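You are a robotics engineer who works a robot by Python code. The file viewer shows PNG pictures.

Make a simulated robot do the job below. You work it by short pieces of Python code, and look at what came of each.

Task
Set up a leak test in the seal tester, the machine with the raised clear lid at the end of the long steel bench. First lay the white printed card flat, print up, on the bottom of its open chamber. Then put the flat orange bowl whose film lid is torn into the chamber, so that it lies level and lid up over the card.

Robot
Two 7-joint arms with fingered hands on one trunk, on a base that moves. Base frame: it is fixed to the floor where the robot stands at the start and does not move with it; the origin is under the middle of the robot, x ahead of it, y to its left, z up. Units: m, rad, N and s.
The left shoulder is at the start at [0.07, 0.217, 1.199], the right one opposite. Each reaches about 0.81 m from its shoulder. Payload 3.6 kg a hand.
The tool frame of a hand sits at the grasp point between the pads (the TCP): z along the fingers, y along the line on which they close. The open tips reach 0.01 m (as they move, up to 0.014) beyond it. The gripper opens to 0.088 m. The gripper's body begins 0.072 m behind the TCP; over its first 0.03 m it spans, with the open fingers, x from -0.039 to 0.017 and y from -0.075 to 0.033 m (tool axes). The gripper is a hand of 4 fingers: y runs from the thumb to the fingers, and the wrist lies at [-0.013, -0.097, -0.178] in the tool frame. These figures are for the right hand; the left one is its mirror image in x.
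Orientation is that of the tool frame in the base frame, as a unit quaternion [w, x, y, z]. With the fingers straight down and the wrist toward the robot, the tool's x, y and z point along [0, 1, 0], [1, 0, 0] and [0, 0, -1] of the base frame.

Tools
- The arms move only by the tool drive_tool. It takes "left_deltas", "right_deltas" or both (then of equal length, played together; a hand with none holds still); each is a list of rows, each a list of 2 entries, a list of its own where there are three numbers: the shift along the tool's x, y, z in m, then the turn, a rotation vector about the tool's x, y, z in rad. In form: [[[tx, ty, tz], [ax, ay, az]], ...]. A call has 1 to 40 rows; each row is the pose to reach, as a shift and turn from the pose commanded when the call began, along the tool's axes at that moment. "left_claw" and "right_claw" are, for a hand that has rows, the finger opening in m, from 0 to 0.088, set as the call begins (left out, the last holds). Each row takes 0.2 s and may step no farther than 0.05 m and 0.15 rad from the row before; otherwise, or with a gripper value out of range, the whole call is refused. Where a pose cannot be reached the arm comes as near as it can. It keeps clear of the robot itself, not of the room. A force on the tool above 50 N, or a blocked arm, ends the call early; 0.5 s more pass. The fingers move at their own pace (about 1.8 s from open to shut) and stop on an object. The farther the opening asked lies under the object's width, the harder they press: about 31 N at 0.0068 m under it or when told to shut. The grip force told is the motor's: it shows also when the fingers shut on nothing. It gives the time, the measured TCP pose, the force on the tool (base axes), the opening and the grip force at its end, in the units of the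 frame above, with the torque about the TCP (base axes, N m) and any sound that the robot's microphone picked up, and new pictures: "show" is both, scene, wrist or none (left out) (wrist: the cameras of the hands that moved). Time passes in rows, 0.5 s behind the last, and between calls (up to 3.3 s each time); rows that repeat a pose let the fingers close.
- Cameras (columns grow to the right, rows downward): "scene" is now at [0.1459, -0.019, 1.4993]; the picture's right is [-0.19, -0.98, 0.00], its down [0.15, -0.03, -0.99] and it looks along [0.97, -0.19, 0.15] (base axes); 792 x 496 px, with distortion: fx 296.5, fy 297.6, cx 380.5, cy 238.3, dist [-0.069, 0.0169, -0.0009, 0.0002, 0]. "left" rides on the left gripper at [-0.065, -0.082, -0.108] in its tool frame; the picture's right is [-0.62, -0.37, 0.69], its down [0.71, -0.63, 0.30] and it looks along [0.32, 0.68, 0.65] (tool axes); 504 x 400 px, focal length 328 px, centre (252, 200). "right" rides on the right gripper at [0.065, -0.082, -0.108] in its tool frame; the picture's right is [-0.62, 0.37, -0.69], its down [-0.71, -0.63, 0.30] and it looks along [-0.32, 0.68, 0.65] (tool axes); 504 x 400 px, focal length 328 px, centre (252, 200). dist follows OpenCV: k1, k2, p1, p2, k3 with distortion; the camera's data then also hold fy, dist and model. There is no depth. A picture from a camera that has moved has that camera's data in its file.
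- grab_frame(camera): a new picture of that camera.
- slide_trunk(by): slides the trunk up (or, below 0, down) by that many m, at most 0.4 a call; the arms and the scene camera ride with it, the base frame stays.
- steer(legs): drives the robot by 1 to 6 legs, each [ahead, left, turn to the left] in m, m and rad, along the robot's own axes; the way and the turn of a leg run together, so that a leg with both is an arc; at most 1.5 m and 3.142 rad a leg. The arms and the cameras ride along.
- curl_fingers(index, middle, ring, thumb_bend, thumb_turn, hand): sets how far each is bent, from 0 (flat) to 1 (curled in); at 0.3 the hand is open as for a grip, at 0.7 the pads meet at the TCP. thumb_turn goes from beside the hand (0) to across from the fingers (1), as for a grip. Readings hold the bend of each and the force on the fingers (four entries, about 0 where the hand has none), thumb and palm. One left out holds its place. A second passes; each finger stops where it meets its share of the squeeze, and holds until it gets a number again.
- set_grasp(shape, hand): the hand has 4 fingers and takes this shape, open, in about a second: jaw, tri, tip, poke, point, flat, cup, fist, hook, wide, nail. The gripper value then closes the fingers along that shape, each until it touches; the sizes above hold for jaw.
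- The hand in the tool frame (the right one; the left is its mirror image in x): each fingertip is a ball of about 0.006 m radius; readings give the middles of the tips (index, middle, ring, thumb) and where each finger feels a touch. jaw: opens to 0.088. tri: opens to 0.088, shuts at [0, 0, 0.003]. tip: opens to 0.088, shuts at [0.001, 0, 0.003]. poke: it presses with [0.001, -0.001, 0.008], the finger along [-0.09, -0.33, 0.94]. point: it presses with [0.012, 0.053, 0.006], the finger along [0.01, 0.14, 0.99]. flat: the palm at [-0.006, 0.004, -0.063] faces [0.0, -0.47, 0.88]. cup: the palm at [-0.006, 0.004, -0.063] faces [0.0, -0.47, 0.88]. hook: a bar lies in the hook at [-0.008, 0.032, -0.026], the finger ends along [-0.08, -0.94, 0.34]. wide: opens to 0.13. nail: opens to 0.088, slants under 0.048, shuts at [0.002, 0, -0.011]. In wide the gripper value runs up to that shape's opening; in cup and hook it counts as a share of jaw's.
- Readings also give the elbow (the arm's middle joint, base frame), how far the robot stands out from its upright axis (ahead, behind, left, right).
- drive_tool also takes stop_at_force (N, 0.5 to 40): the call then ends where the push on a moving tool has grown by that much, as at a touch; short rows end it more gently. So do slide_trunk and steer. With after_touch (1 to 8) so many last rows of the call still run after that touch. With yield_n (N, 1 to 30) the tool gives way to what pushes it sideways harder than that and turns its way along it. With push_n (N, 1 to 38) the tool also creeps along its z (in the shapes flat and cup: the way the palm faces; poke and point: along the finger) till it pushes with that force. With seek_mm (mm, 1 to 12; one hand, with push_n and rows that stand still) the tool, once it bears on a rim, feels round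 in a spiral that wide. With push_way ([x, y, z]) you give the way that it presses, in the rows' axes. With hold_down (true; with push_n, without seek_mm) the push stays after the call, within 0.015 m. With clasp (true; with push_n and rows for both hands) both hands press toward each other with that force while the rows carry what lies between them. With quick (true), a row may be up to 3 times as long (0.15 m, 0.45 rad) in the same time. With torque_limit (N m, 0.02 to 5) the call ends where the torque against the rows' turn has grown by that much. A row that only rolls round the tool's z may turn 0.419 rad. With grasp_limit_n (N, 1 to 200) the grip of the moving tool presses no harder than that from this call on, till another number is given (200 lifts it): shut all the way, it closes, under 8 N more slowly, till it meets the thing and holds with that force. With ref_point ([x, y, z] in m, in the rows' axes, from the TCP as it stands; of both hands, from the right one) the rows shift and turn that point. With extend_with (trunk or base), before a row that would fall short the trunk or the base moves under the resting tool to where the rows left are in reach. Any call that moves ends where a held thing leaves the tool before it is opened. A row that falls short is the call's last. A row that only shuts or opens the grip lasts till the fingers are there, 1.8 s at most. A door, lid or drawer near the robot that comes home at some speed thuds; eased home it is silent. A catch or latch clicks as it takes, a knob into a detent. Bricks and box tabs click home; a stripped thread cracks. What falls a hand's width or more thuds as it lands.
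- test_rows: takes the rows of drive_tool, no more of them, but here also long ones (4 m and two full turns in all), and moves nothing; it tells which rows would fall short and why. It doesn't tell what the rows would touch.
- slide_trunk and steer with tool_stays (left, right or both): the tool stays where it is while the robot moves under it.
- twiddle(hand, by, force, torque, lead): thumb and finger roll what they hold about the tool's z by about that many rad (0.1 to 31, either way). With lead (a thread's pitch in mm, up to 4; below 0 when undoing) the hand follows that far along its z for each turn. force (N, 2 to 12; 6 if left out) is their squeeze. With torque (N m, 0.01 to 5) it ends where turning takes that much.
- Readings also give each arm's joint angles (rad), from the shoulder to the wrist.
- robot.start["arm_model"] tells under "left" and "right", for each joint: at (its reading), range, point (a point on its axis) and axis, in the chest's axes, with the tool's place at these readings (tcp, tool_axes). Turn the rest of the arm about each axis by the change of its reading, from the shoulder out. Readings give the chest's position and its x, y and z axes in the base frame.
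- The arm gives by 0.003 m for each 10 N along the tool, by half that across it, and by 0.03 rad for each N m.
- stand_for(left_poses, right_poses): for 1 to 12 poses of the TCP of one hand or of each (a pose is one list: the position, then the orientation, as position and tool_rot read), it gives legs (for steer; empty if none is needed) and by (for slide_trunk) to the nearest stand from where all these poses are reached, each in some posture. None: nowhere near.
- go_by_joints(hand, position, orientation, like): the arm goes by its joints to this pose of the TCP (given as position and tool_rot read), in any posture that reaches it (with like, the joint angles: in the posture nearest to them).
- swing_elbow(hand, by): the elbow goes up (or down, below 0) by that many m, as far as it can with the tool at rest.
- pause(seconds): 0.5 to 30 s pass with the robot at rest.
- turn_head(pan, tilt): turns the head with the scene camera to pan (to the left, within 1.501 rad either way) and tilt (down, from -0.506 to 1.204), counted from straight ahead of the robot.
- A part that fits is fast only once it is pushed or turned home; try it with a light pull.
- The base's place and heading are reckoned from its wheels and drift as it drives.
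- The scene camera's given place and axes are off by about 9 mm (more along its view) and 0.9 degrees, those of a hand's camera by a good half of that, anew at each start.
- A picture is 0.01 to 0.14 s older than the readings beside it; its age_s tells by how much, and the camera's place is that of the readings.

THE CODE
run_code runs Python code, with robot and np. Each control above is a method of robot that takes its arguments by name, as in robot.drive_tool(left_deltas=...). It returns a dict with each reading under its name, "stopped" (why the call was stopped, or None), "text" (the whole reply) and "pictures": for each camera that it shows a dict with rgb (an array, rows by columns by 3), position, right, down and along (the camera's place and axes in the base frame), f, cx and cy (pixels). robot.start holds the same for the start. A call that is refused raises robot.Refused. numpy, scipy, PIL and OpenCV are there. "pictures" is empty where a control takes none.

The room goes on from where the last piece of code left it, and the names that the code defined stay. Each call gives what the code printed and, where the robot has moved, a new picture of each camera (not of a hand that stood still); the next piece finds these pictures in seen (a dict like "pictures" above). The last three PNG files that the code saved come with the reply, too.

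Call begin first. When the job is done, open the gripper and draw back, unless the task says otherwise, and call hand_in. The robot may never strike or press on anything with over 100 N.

Request:
begin()

```text
The code runs in /workdir/runs/start0.
time: 0.0
left_position: [0.568, -0.0152, 1.134]
left_tool_rot: [0.0, 0.707, 0.707, 0.0]
left_wrist_force: [-0.1, -0.2, 0.3]
left_moment: [-0.01, 0.05, -0.01]
left_finger_gap: 0.0875
left_grip_force: 0.0
left_shape: jaw
left_bend: [0.3, 0.3, 0.3, 0.3, 0.97]
left_finger forces: [0.1, 0.0, 0.1, 0.1, 0.1, 0.1]
left_fingertips: [[-0.0041, 0.0489, 0.0018], [0.0093, 0.0505, 0.0027], [0.0225, 0.0504, -0.0003], [0.0008, -0.0499, 0.0012]]
left_joint angles: [1.276, 0.152, -0.876, 1.546, 0.583, -1.838, 0.899]
left_elbow: [0.3408, 0.2358, 1.1355]
right_position: [0.2996, -0.451, 0.983]
right_tool_rot: [0.0, 0.706, 0.708, 0.0]
right_wrist_force: [-0.1, -0.7, -0.1]
right_moment: [-0.02, 0.01, -0.04]
right_finger_gap: 0.0877
right_grip_force: 0.0
right_shape: jaw
right_bend: [0.3, 0.3, 0.3, 0.3, 0.97]
right_finger forces: [0.0, 0.1, 0.0, 0.0, 0.1, 0.0]
right_fingertips: [[0.0049, 0.049, 0.0023], [-0.009, 0.05, 0.0026], [-0.0227, 0.0506, -0.0004], [0.0007, -0.05, 0.0012]]
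right_joint angles: [0.41, 2.552, -1.173, 2.374, 0.047, 0.138, 1.852]
right_elbow: [-0.0035, -0.3953, 1.4026]
trunk travel left (down, up): [-0.689, 0.251]
robot x, y, heading: [0.0016, 0.0005, 0.0]
stands out: [0.633, 0.316, 0.372, 0.51]
chest position: [0.0001, 0.0012, 1.1999]
chest axes: [[1.0, 0.0, 0.0], [0.0, 1.0, 0.0], [0.0, 0.0, 1.0]]
head pan, tilt: [-0.195, -0.155]
at 0 s; pictures: scene, right, left
```

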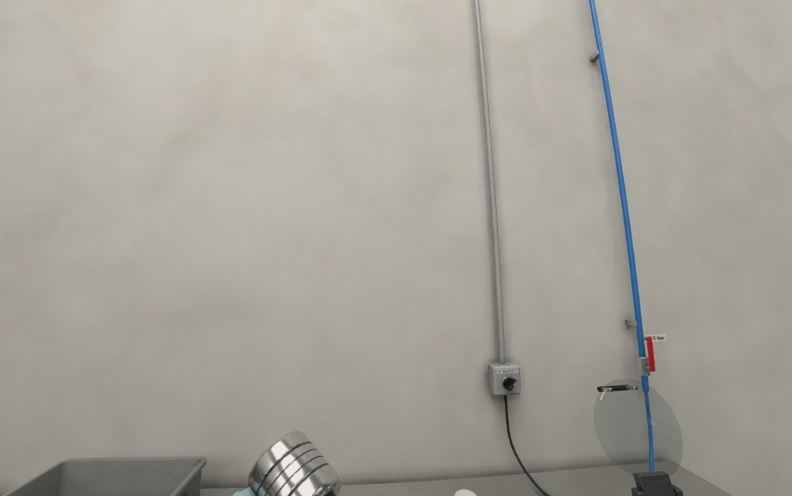

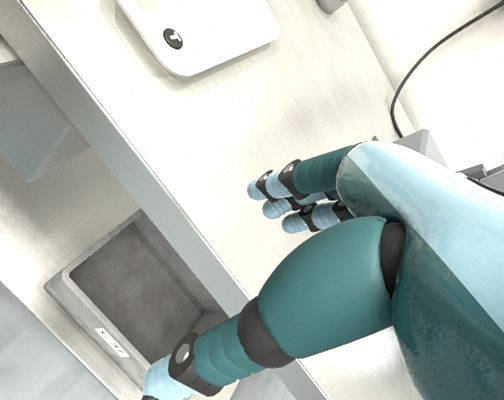

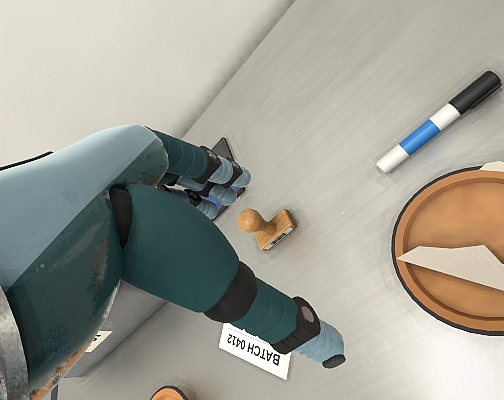

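```python
import numpy as np, cv2
from PIL import Image
print(robot.start.keys())
print(robot.start['arm_model'])
def save(p,name,scale=1):
    im=Image.fromarray(p['rgb'])
    if scale!=1: im=im.resize((int(im.width*scale),int(im.height*scale)),Image.LANCZOS)
    im.save(name)
r=robot.turn_head(pan=0.0,tilt=0.65)
P0=r['pictures']['scene']
print({k:v for k,v in P0.items() if k!='rgb'})
save(P0,'a.png',2)
r=robot.turn_head(pan=-0.6,tilt=0.65)
P1=r['pictures']['scene']
save(P1,'b.png',2)
r=robot.turn_head(pan=0.6,tilt=0.65)
P2=r['pictures']['scene']
save(P2,'c.png',2)
```

```text
dict_keys(['stopped', 'text', 'time', 'left_position', 'left_tool_rot', 'left_wrist_force', 'left_moment', 'left_finger_gap', 'left_grip_force', 'left_shape', 'left_bend', 'left_finger forces', 'left_fingertips', 'left_joint angles', 'left_elbow', 'right_position', 'right_tool_rot', 'right_wrist_force', 'right_moment', 'right_finger_gap', 'right_grip_force', 'right_shape', 'right_bend', 'right_finger forces', 'right_fingertips', 'right_joint angles', 'right_elbow', 'trunk travel left (down, up)', 'robot x, y, heading', 'stands out', 'chest position', 'chest axes', 'head pan, tilt', 'pictures', 'arm_model'])
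{'left': {'at': [1.27653, 0.15167, -0.87581, 1.54566, 0.58329, -1.83766, 0.89954], 'range': [[-1.15192, 2.96706], [-0.40143, 2.56563], [-2.56563, 2.56563], [0.03491, 2.51327], [-2.86234, 2.86234], [-2.00713, 2.00713], [-3.00197, 3.00197]], 'point': [[0.07, 0.1492, 0.0], [0.07, 0.2172, 0.0], [0.1486, 0.2298, -0.0238], [0.3408, 0.2369, -0.0626], [0.4013, 0.1639, -0.0123], [0.4717, -0.0019, 0.1132], [0.5048, -0.0019, 0.0693]], 'axis': [[0.0, -1.0, 0.0], [0.29, 0.0, 0.957], [-0.946, -0.1511, 0.2867], [-0.1301, -0.633, -0.7631], [-0.3205, 0.7552, -0.5718], [-0.6254, -0.622, -0.4711], [-0.6017, 0.0001, 0.7987]], 'slides': [False, False, False, False, False, False, False], 'tcp': [0.5685, -0.0145, -0.0646], 'tool_axes': [[0.0, 1.0, -0.0001], [1.0, 0.0, -0.0001], [-0.0001, -0.0001, -1.0]]}, 'right': {'at': [0.40945, 2.55254, -1.17286, 2.37435, 0.04643, 0.1384, 1.85232], 'range': [[-1.15192, 2.96706], [-0.40143, 2.56563], [-2.56563, 2.56563], [0.03491, 2.51327], [-2.86234, 2.86234], [-2.00713, 2.00713], [-3.00197, 3.00197]], 'point': [[0.07, -0.1492, 0.0], [0.07, -0.2172, 0.0], [0.0424, -0.2634, 0.0634], [-0.0055, -0.3936, 0.2022], [0.0643, -0.4345, 0.1317], [0.2018, -0.4635, -0.0369], [0.2349, -0.4635, -0.0808]], 'axis': [[0.0, -1.0, 0.0], [-0.9173, 0.0, -0.3981], [-0.331, -0.5556, 0.7627], [0.7599, 0.3223, 0.5645], [0.6266, -0.1321, -0.7681], [0.7671, 0.2784, 0.5779], [0.6016, 0.0004, -0.7988]], 'slides': [False, False, False, False, False, False, False], 'tcp': [0.2987, -0.4509, -0.2147], 'tool_axes': [[-0.0007, 1.0, -0.0001], [1.0, 0.0007, -0.0002], [-0.0002, -0.0001, -1.0]]}}
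{'position': array([ 1.4720e-01, -1.0000e-04,  1.4166e+00]), 'right': array([-1.e-04, -1.e+00,  0.e+00]), 'down': array([-6.030e-01,  1.000e-04, -7.977e-01]), 'along': array([ 7.977e-01, -1.000e-04, -6.030e-01]), 'f': 296.5, 'cx': 380.5, 'cy': 238.3, 'fy': 297.6, 'dist': array([-0.069 ,  0.0169, -0.0009,  0.0002,  0.    ]), 'model': 'radial', 'age_s': 0.043}
at 5 s; pictures: scene, a.png, b.png, c.png
```

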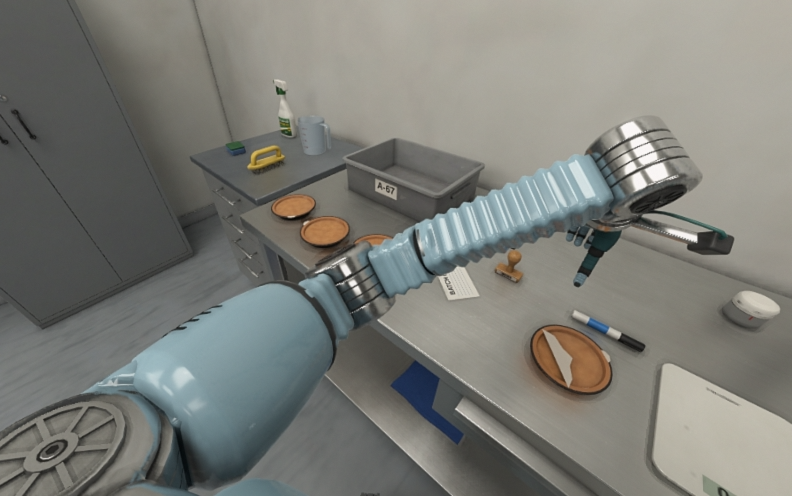

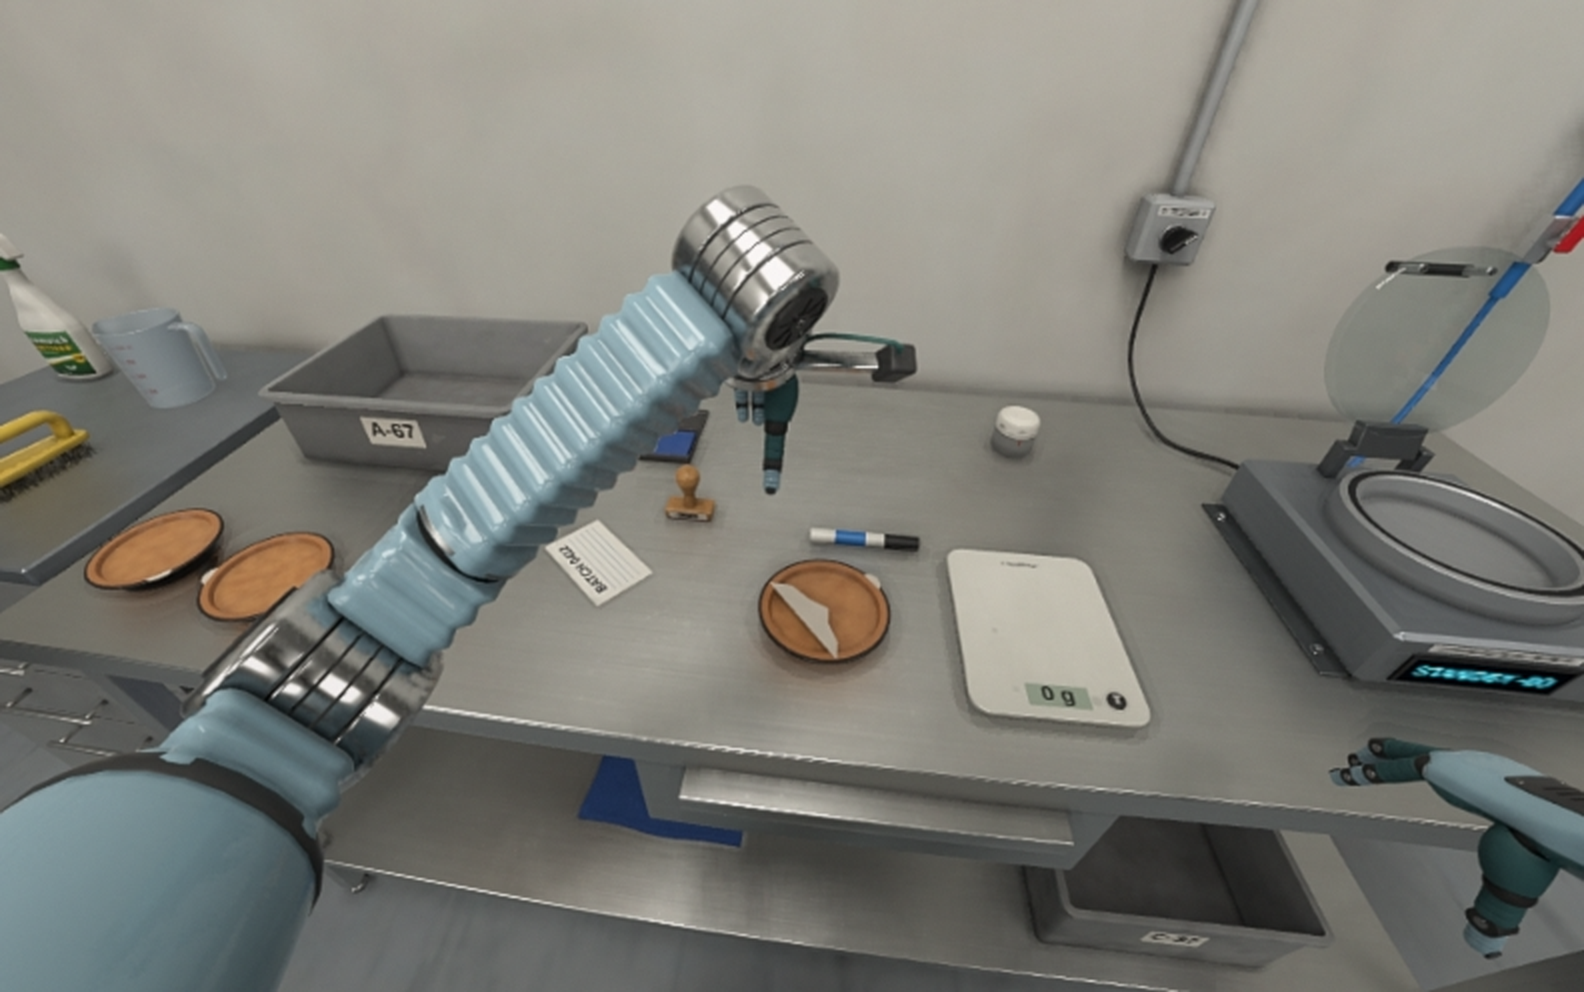

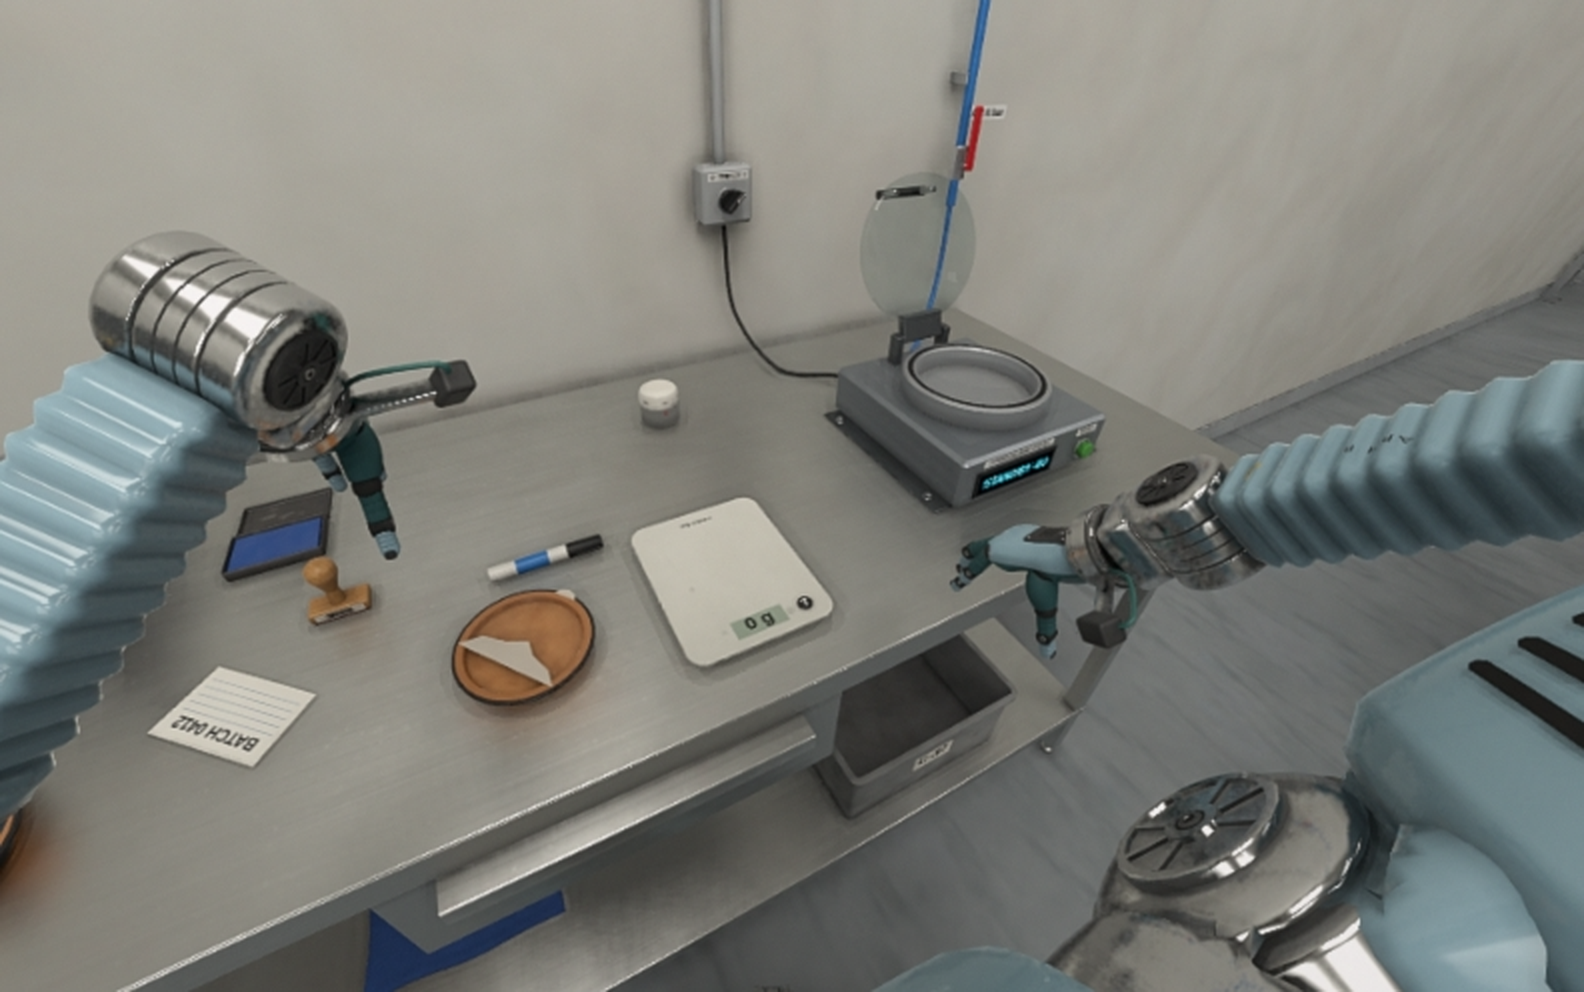

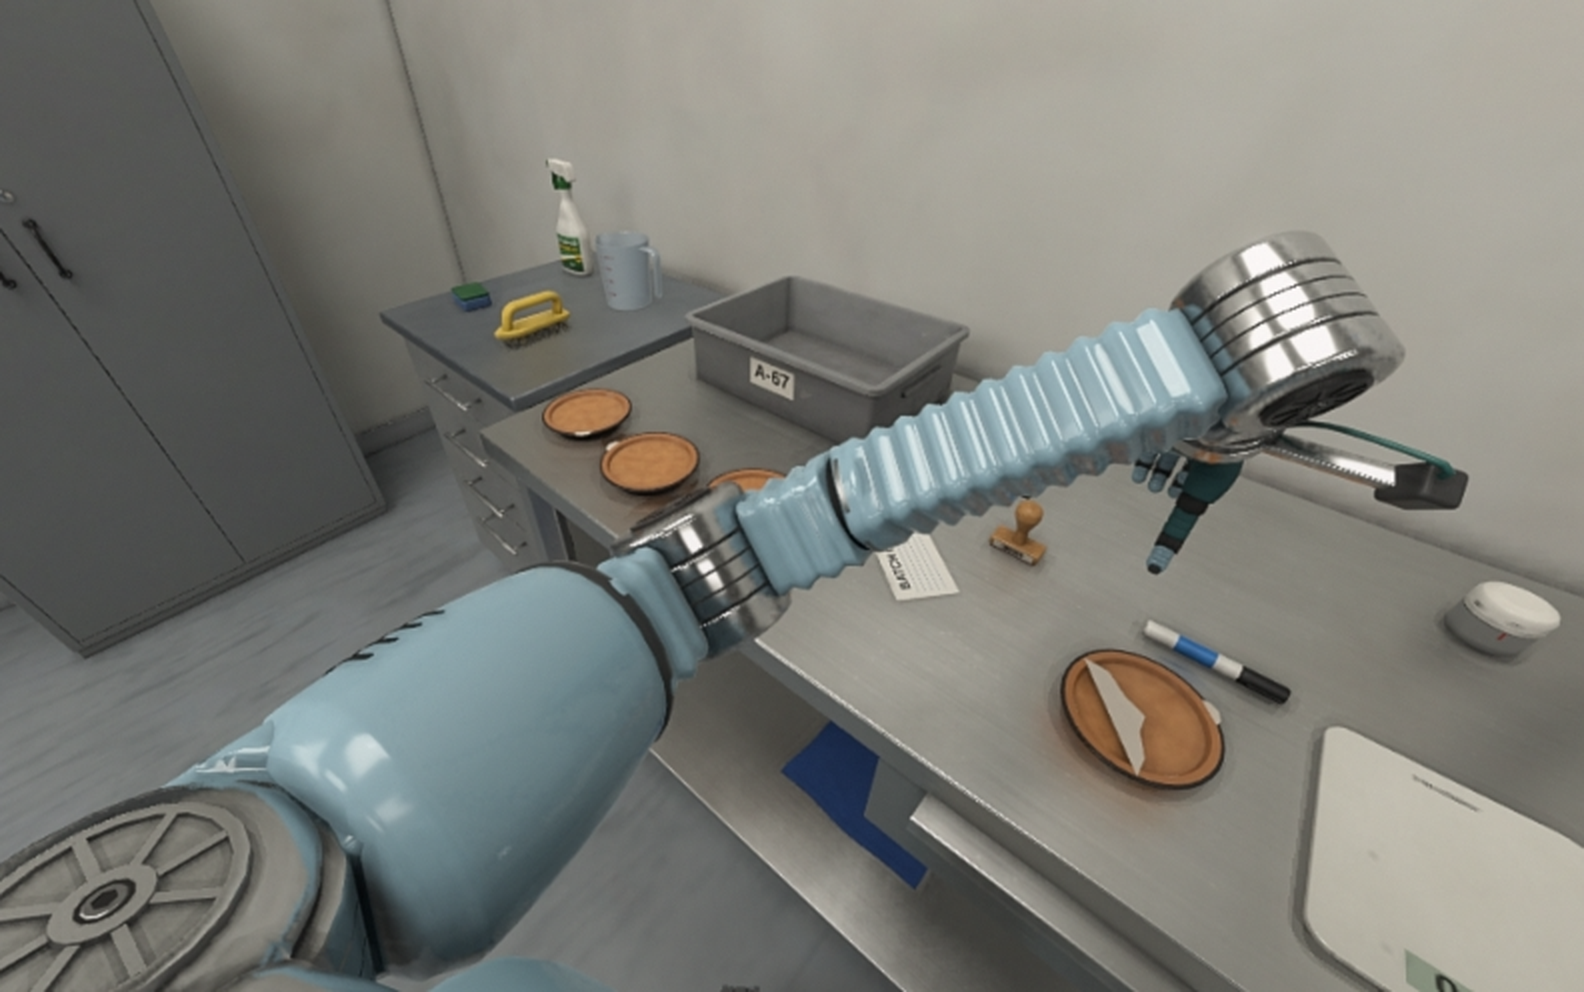

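```python
from scipy.spatial.transform import Rotation as Rot
def ray(p,u,v):
    f=p['f']; fy=p.get('fy',f)
    if 'dist' in p:
        K=np.array([[f,0,p['cx']],[0,fy,p['cy']],[0,0,1]])
        xy=cv2.undistortPointsIter(np.array([[[u,v]]],float),K,np.array(p['dist'],float),None,None,(3,100,1e-10))[0,0]
    else: xy=np.array([(u-p['cx'])/f,(v-p['cy'])/fy])
    d=np.array(p['right'])*xy[0]+np.array(p['down'])*xy[1]+np.array(p['along'])
    return np.array(p['position'],float),d/np.linalg.norm(d)
def onz(p,u,v,z):
    o,d=ray(p,u,v); return o+d*(z-o[2])/d[2]
def proj(p,X):
    X=np.atleast_2d(X)-np.array(p['position'])
    c=np.stack([X@p['right'],X@p['down'],X@p['along']],1)
    f=p['f']; fy=p.get('fy',f)
    K=np.array([[f,0,p['cx']],[0,fy,p['cy']],[0,0,1]])
    uv,_=cv2.projectPoints(c,np.zeros(3),np.zeros(3),K,np.array(p.get('dist',np.zeros(5)),float))
    return uv[:,0,:]
def tri(obs):
    A=np.zeros((3,3));b=np.zeros(3);rs=[]
    for p,u,v in obs:
        o,d=ray(p,u,v); M=np.eye(3)-np.outer(d,d); A+=M;b+=M@o; rs.append((o,M))
    X=np.linalg.solve(A,b)
    return X,[round(float(np.linalg.norm(M@(X-o))),4) for o,M in rs]
def crop(p,box,name,scale=4,grid=True):
    from PIL import ImageDraw
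    x0,y0,x1,y1=box
    im=Image.fromarray(p['rgb']).crop(box).resize(((x1-x0)*scale,(y1-y0)*scale),Image.BICUBIC)
    if grid:
        d=ImageDraw.Draw(im)
        st=20
        for x in range((x0//st+1)*st,x1,st):
            d.line([((x-x0+.5)*scale,0),((x-x0+.5)*scale,8)],fill=(255,0,0)); d.text(((x-x0)*scale-6,10),str(x),fill=(255,0,0))
        for y in range((y0//st+1)*st,y1,st):
            d.line([(0,(y-y0+.5)*scale),(8,(y-y0+.5)*scale)],fill=(255,0,0)); d.text((10,(y-y0)*scale-4),str(y),fill=(255,0,0))
    im.save(name)
np.set_printoptions(precision=4,suppress=True)
L0=robot.start['pictures']['left']; R0=robot.start['pictures']['right']
print({k:v for k,v in L0.items() if k!='rgb'})
# marker white end, card corner
print(tri([(L0,381,167),(P0,405,267.5),(P1,244,287),(P2,573,313)]))
print(tri([(L0,286,380),(P0,299.5,302.5),(P1,127,383),(P2,448,300)]))
print(tri([(L0,397,259),(P0,386,292),(P1,229,322.5),(P2,543,329)]))
print(tri([(R0,173,38),(P0,558,350.5),(P1,402.5,301.5)]))
crop(P1,(60,240,340,400),'a.png',5)
crop(P1,(390,60,600,280),'b.png',5)
save(L0,'c.png',2)
```

```text
{'position': array([ 0.4866, -0.0807,  1.2421]), 'right': array([-0.37  , -0.6186, -0.693 ]), 'down': array([-0.6283,  0.7162, -0.3038]), 'along': array([ 0.6843,  0.323 , -0.6538]), 'f': 328.0, 'cx': 252.0, 'cy': 200.0, 'age_s': 0.051}
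(array([ 0.7234, -0.068 ,  0.8883]), [0.0097, 0.0042, 0.0106, 0.0044])
(array([0.6107, 0.191 , 0.8759]), [0.0033, 0.0008, 0.0068, 0.0044])
(array([ 0.6221, -0.0143,  0.9036]), [0.0068, 0.0022, 0.0102, 0.0046])
(array([ 0.4569, -0.3381,  0.9156]), [0.0008, 0.0019, 0.0023])
at 5 s; pictures: a.png, b.png, c.png
```

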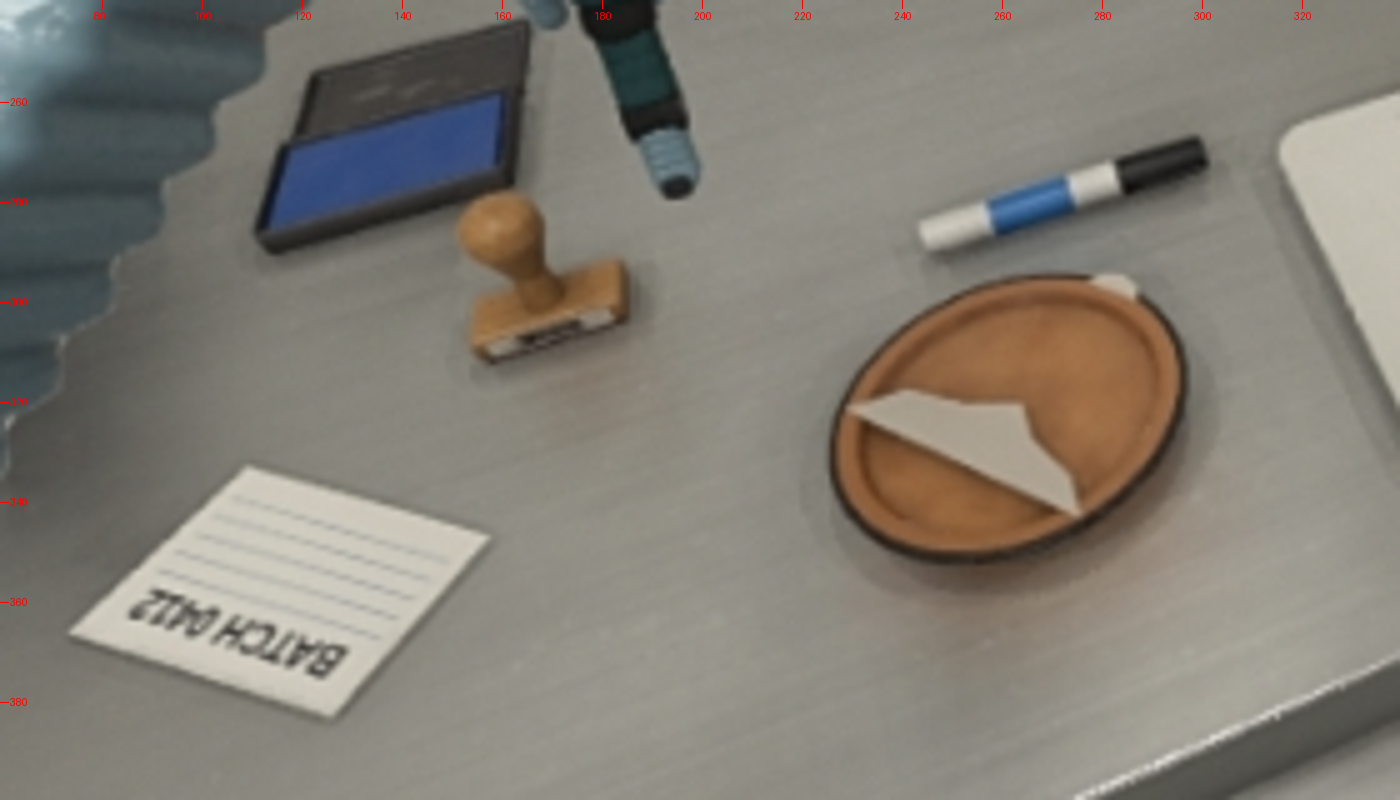

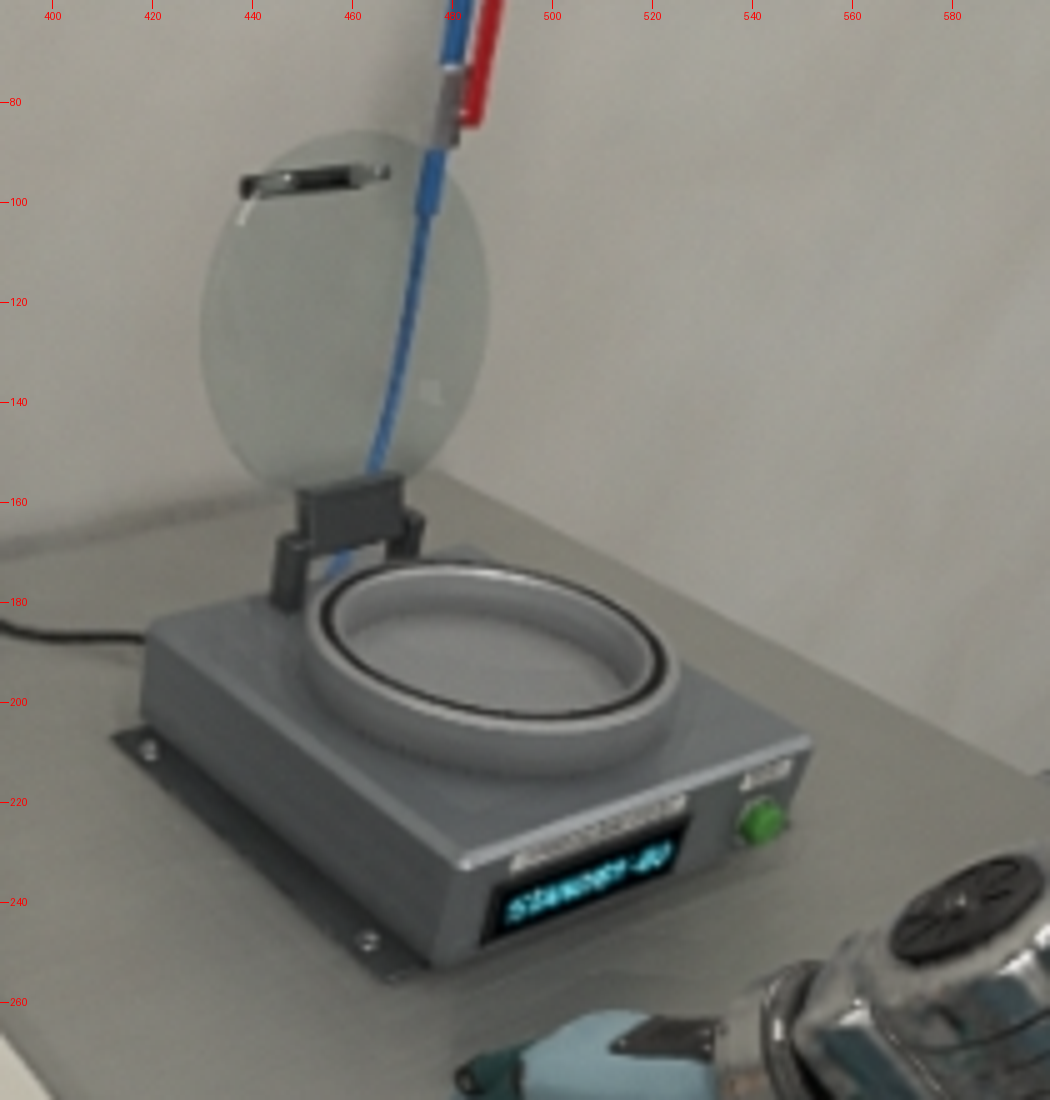

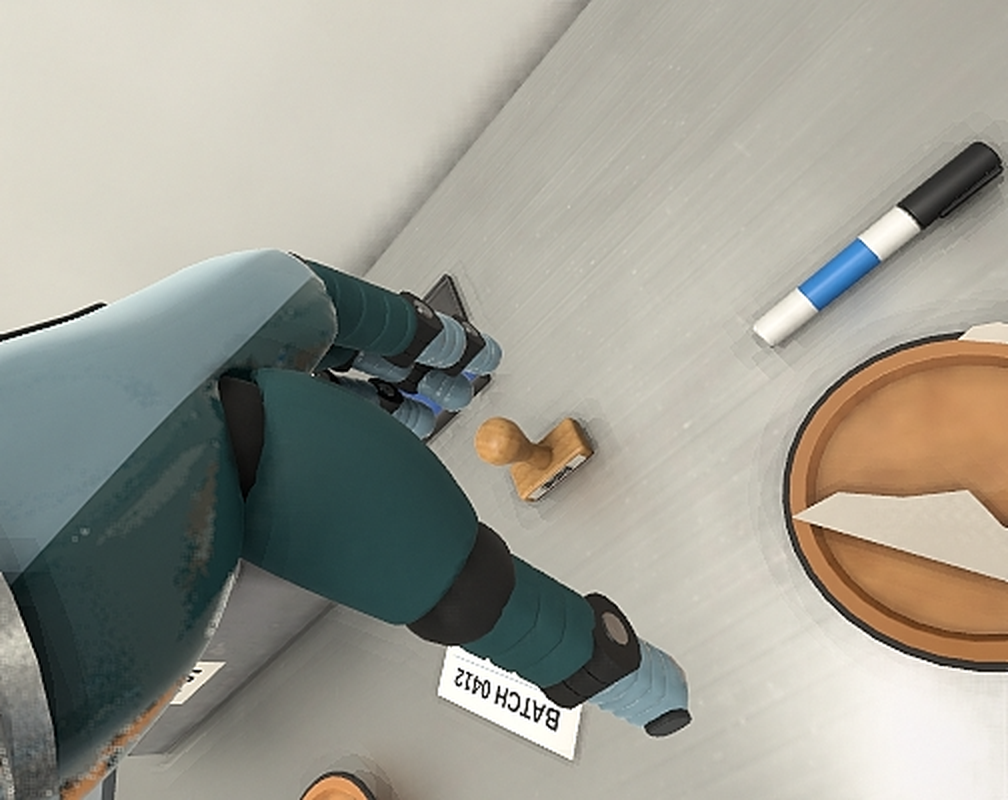

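```python
zt=0.885
cs=[onz(P1,60+x/5,240+y/5,zt) for x,y in [(247,465),(491,538),(333,717),(68,633)]]
print(np.array(cs),[np.linalg.norm(cs[i]-cs[(i+1)%4]) for i in range(4)])
def fitcirc(pts):
    pts=np.array(pts)[:,:2]; A=np.c_[2*pts,np.ones(len(pts))]; b=(pts**2).sum(1)
    s=np.linalg.lstsq(A,b,rcond=None)[0]; r=np.sqrt(s[2]+s[0]**2+s[1]**2)
    return s[:2],r,np.linalg.norm(pts-s[:2],axis=1)-r
print(fitcirc([onz(P1,60+x/5,240+y/5,0.91) for x,y in [(829,460),(870,540),(970,563),(1100,520),(1187,380),(1060,274),(930,310)]]))
print(fitcirc([onz(P1,390+x/5,60+y/5,1.0) for x,y in [(322,615),(420,566),(560,580),(665,660),(560,717),(400,685)]]))
print('edge',[onz(P0,u/2,v/2,zt) for u,v in [(430,707),(800,755),(1200,800),(1480,826),(5,640)]])
print('edge',[onz(P1,u/2,v/2,zt) for u,v in [(120,990),(600,775),(840,672)]])
print('tester',[onz(P1,390+x/5,60+y/5,zt) for x,y in [(110,738),(385,983),(440,965)]])
for z in (0.94,0.96,0.98): print(z,[onz(P1,390+x/5,60+y/5,z) for x,y in [(465,862),(810,740),(155,622)]])
print('scale',[onz(P1,u/2,v/2,0.91) for u,v in [(630,535),(748,495),(835,605),(698,668)]])
print('stamp',onz(P1,170,305,0.89))
print(robot.start['text'])
```

```text
[[0.7591 0.2284 0.885 ]
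 [0.6593 0.1378 0.885 ]
 [0.6059 0.1948 0.885 ]
 [0.7039 0.286  0.885 ]] [np.float64(0.13482827415652426), np.float64(0.07808034112982215), np.float64(0.1339292286720712), np.float64(0.07987476793924886)]
(array([ 0.584 , -0.0652]), np.float64(0.07334857909442151), array([-0.0006,  0.0002, -0.0002,  0.0008, -0.0007,  0.    ,  0.0005]))
(array([ 0.6114, -0.7821]), np.float64(0.09986384366929539), array([ 0.0034, -0.003 ,  0.0011,  0.0006,  0.0001, -0.0022]))
edge [array([0.4682, 0.332 , 0.885 ]), array([ 0.4237, -0.0363,  0.885 ]), array([ 0.3739, -0.391 ,  0.885 ]), array([ 0.3463, -0.6257,  0.885 ]), array([0.5384, 0.8686, 0.885 ])]
edge [array([0.4651, 0.2733, 0.885 ]), array([ 0.4226, -0.0779,  0.885 ]), array([ 0.3848, -0.328 ,  0.885 ])]
tester [array([ 0.7904, -0.6361,  0.885 ]), array([ 0.5049, -0.599 ,  0.885 ]), array([ 0.4979, -0.6363,  0.885 ])]
0.94 [array([ 0.5113, -0.6559,  0.94  ]), array([ 0.4734, -0.9422,  0.94  ]), array([ 0.825 , -0.7005,  0.94  ])]
0.96 [array([ 0.4953, -0.6307,  0.96  ]), array([ 0.459 , -0.9049,  0.96  ]), array([ 0.7958, -0.6734,  0.96  ])]
0.98 [array([ 0.4793, -0.6055,  0.98  ]), array([ 0.4446, -0.8677,  0.98  ]), array([ 0.7667, -0.6463,  0.98  ])]
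scale [array([ 0.6737, -0.2265,  0.91  ]), array([ 0.6568, -0.3927,  0.91  ]), array([ 0.442 , -0.3663,  0.91  ]), array([ 0.4564, -0.2012,  0.91  ])]
stamp [0.767  0.1044 0.89  ]
time: 0.0
left_position: [0.568, -0.0152, 1.134]
left_tool_rot: [0.0, 0.707, 0.707, 0.0]
left_wrist_force: [-0.1, -0.2, 0.3]
left_moment: [-0.01, 0.05, -0.01]
left_finger_gap: 0.0875
left_grip_force: 0.0
left_shape: jaw
left_bend: [0.3, 0.3, 0.3, 0.3, 0.97]
left_finger forces: [0.1, 0.0, 0.1, 0.1, 0.1, 0.1]
left_fingertips: [[-0.0041, 0.0489, 0.0018], [0.0093, 0.0505, 0.0027], [0.0225, 0.0504, -0.0003], [0.0008, -0.0499, 0.0012]]
left_joint angles: [1.276, 0.152, -0.876, 1.546, 0.583, -1.838, 0.899]
left_elbow: [0.3408, 0.2358, 1.1355]
right_position: [0.2996, -0.451, 0.983]
right_tool_rot: [0.0, 0.706, 0.708, 0.0]
right_wrist_force: [-0.1, -0.7, -0.1]
right_moment: [-0.02, 0.01, -0.04]
right_finger_gap: 0.0877
right_grip_force: 0.0
right_shape: jaw
right_bend: [0.3, 0.3, 0.3, 0.3, 0.97]
right_finger forces: [0.0, 0.1, 0.0, 0.0, 0.1, 0.0]
right_fingertips: [[0.0049, 0.049, 0.0023], [-0.009, 0.05, 0.0026], [-0.0227, 0.0506, -0.0004], [0.0007, -0.05, 0.0012]]
right_joint angles: [0.41, 2.552, -1.173, 2.374, 0.047, 0.138, 1.852]
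right_elbow: [-0.0035, -0.3953, 1.4026]
trunk travel left (down, up): [-0.689, 0.251]
robot x, y, heading: [0.0016, 0.0005, 0.0]
stands out: [0.633, 0.316, 0.372, 0.51]
chest position: [0.0001, 0.0012, 1.1999]
chest axes: [[1.0, 0.0, 0.0], [0.0, 1.0, 0.0], [0.0, 0.0, 1.0]]
head pan, tilt: [-0.195, -0.155]
at 5 s; pictures: none, as the robot has not moved
```

```python
S=robot.pause(seconds=0.5)
def q2R(q): return Rot.from_quat([q[1],q[2],q[3],q[0]]).as_matrix()
def R2q(R):
    q=Rot.from_matrix(R).as_quat(); return [float(q[3]),float(q[0]),float(q[1]),float(q[2])]
def pose(h): return np.array(S[h+'_position'],float),q2R(S[h+'_tool_rot'])
RD=np.array([[0,1,0],[1,0,0],[0,0,-1.]]).T
def Rz(a): return Rot.from_euler('z',a,degrees=True).as_matrix()
def Ry(a): return Rot.from_euler('y',a,degrees=True).as_matrix()
def Rx(a): return Rot.from_euler('x',a,degrees=True).as_matrix()
def rows_for(h,wps,step=0.03,astep=0.1,n=None):
    p0,R0=pose(h); rows=[]; pa,Ra=p0,R0
    for i,(pb,Rb) in enumerate(wps):
        pb=np.array(pb,float); Rb=Ra if Rb is None else Rb
        rv=Rot.from_matrix(Ra.T@Rb).as_rotvec()
        k=max(1,int(np.ceil(np.linalg.norm(pb-pa)/step)),int(np.ceil(np.linalg.norm(rv)/astep)))
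        if n: k=n[i]
        for j in range(1,k+1):
            p=pa+(pb-pa)*j/k; R=Ra@Rot.from_rotvec(rv*j/k).as_matrix()
            rows.append([(R0.T@(p-p0)).tolist(),Rot.from_matrix(R0.T@R).as_rotvec().tolist()])
        pa,Ra=pb,Rb
    return rows
def upd(r):
    global S
    S=r; return r
def rep(h):
    p,R=pose(h)
    print(h,'t',S['time'],'stop',S['stopped'],'p',p,'z',R[:,2],'y',R[:,1],'F',S[h+'_wrist_force'],'gap',S[h+'_finger_gap'],'grip',S[h+'_grip_force'],'q',S[h+'_joint angles'],'elb',S[h+'_elbow'])
def mv(h,wps,step=0.03,astep=0.1,claw=None,hold=0,quiet=False,**kw):
    rows=rows_for(h,wps,step,astep); rows+= [rows[-1]]*hold
    a={h+'_deltas':rows}
    if claw is not None: a[h+'_claw']=claw
    r=upd(robot.drive_tool(**a,**kw))
    if not quiet: rep(h)
    return r
def test(h,wps,step=0.045,astep=0.14):
    r=robot.test_rows(**{h+'_deltas':rows_for(h,wps,step,astep)}); print(r['text']); return r
def grab(c):
    r=robot.grab_frame(camera=c); return r['pictures'][c]
AM=robot.start['arm_model']
def fk(h,q):
    m=AM[h]; T=np.eye(4); pts=[]
    for i in range(7):
        ax=np.array(m['axis'][i]); ax=ax/np.linalg.norm(ax); pt=np.array(m['point'][i])
        pts.append((T@np.r_[pt,1])[:3])
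        R=Rot.from_rotvec(ax*(q[i]-m['at'][i])).as_matrix()
        M=np.eye(4); M[:3,:3]=R; M[:3,3]=pt-R@pt; T=T@M
    return (T@np.r_[m['tcp'],1])[:3],T[:3,:3]@np.array(m['tool_axes']).T,np.array(pts)
print(fk('left',S['left_joint angles']))
test('left',[([0.52,0.0,1.05],RD)])
r=mv('left',[([0.52,0.0,1.05],RD)],show='wrist')
L1=r['pictures']['left']; save(L1,'a.png',2)
```

```text
(array([ 0.5685, -0.0143, -0.0649]), array([[ 0.0001,  1.    , -0.0004],
       [ 1.    , -0.0001,  0.0008],
       [ 0.0008, -0.0004, -1.    ]]), array([[ 0.07  ,  0.1492,  0.    ],
       [ 0.07  ,  0.2172,  0.    ],
       [ 0.1486,  0.2298, -0.0238],
       [ 0.3408,  0.237 , -0.0627],
       [ 0.4013,  0.164 , -0.0125],
       [ 0.4717, -0.0019,  0.113 ],
       [ 0.5048, -0.0018,  0.069 ]]))
every row is in reach
left fingertips at the last pose, as now bent (base frame): [[0.57, -0.004, 1.048], [0.571, 0.01, 1.047], [0.571, 0.024, 1.05], [0.471, 0.001, 1.049]]
left t 6.5 stop None p [0.5198 0.0003 1.0496] z [ 0.  0. -1.] y [1. 0. 0.] F [-0.5, -0.2, -0.3] gap 0.0875 grip 0.1 q [1.086, 0.328, -0.988, 1.85, 0.559, -1.799, 1.058] elb [0.3149, 0.2812, 1.0889]
at 6 s; pictures: scene, left, a.png
```

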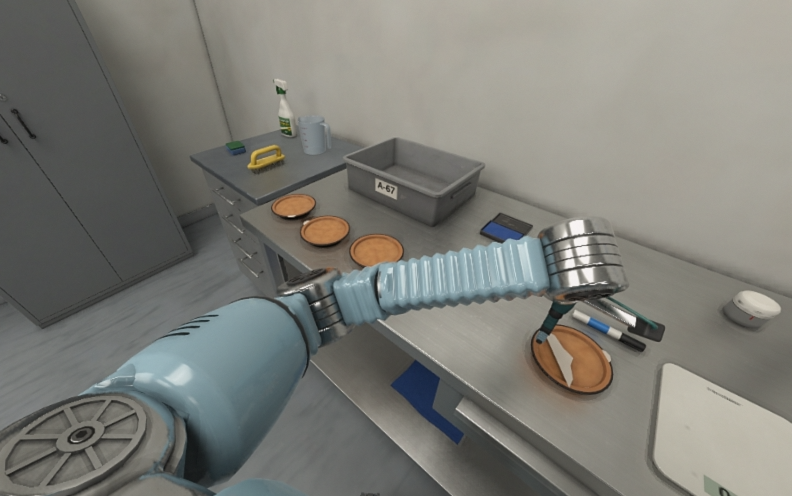

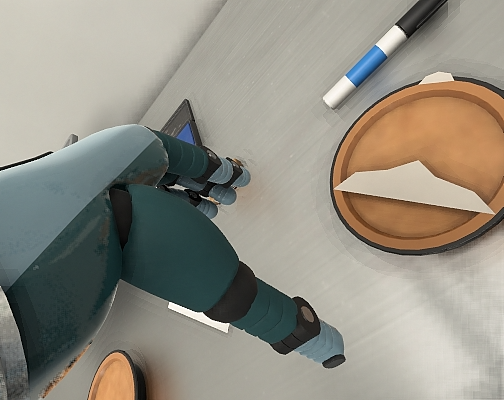

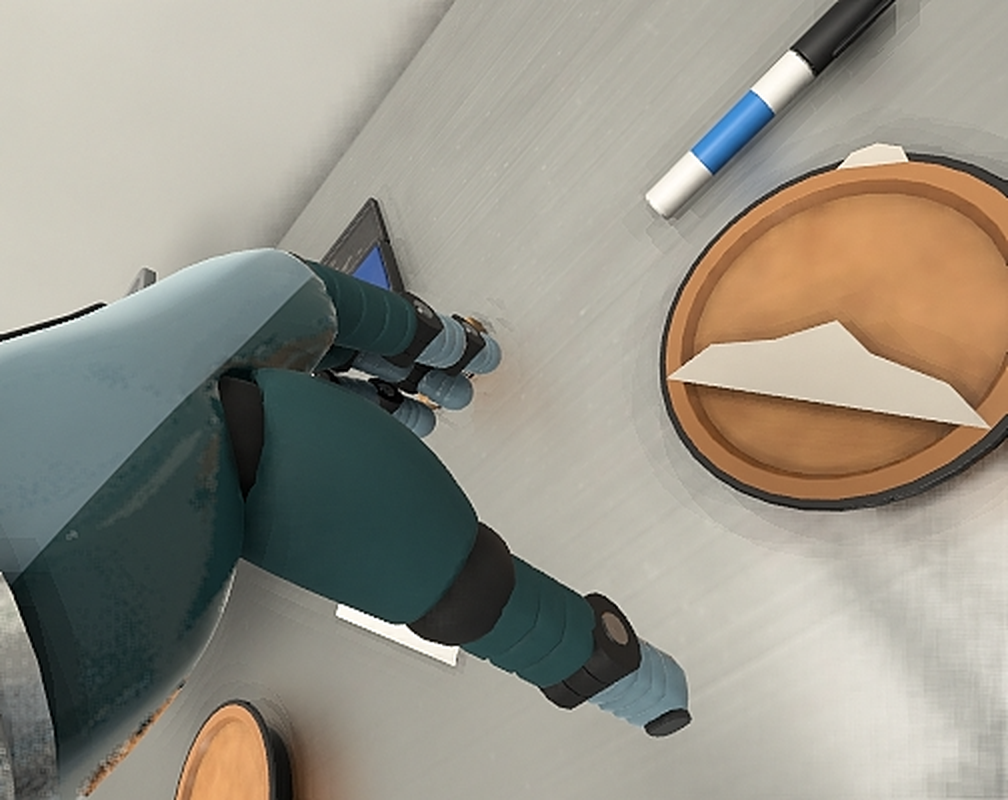

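```python
Rt=Ry(-40)@RD
print(Rt)
w=[([0.44,0.0,1.03],Ry(-20)@RD),([0.42,-0.01,0.95],Rt)]
t=test('left',w)
print(t.keys())
```

```text
[[ 0.      0.766   0.6428]
 [ 1.      0.      0.    ]
 [ 0.      0.6428 -0.766 ]]
every row is in reach
left fingertips at the last pose, as now bent (base frame): [[0.46, -0.015, 0.98], [0.461, -0.001, 0.98], [0.459, 0.013, 0.983], [0.383, -0.01, 0.918]]
dict_keys(['stopped', 'text', 'every row is in reach', 'left fingertips at the last pose, as now bent (base frame)', 'pictures'])
at 6 s; pictures: scene
```

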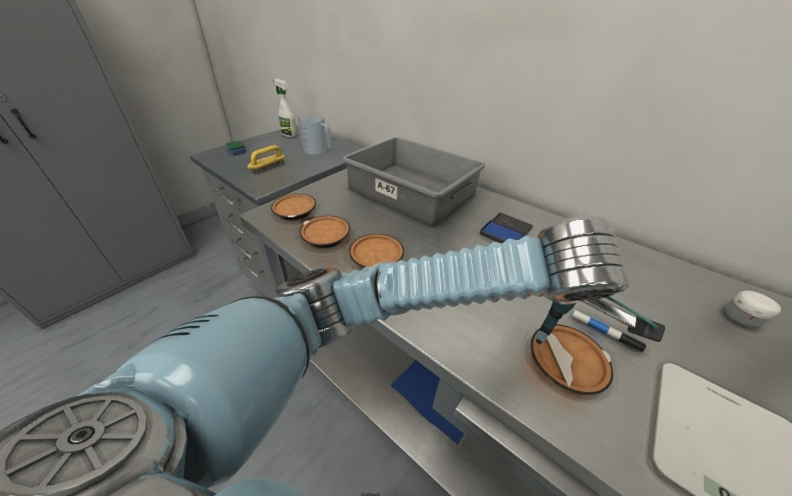

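```python
r=mv('left',w,show='wrist')
L2=r['pictures']['left']; save(L2,'a.png',2)
r=upd(robot.turn_head(pan=0.3,tilt=0.75)); P3=r['pictures']['scene']; save(P3,'b.png',2)
```

```text
left t 8.5 stop None p [ 0.4194 -0.0108  0.9493] z [ 0.6475  0.     -0.7621] y [0.7621 0.     0.6475] F [-0.7, -1.0, 0.2] gap 0.0875 grip 0.0 q [0.869, 0.494, -1.669, 2.22, -0.532, -1.747, 1.567] elb [0.2666, 0.3236, 1.033]
at 10 s; pictures: scene, left, a.png, b.png
```

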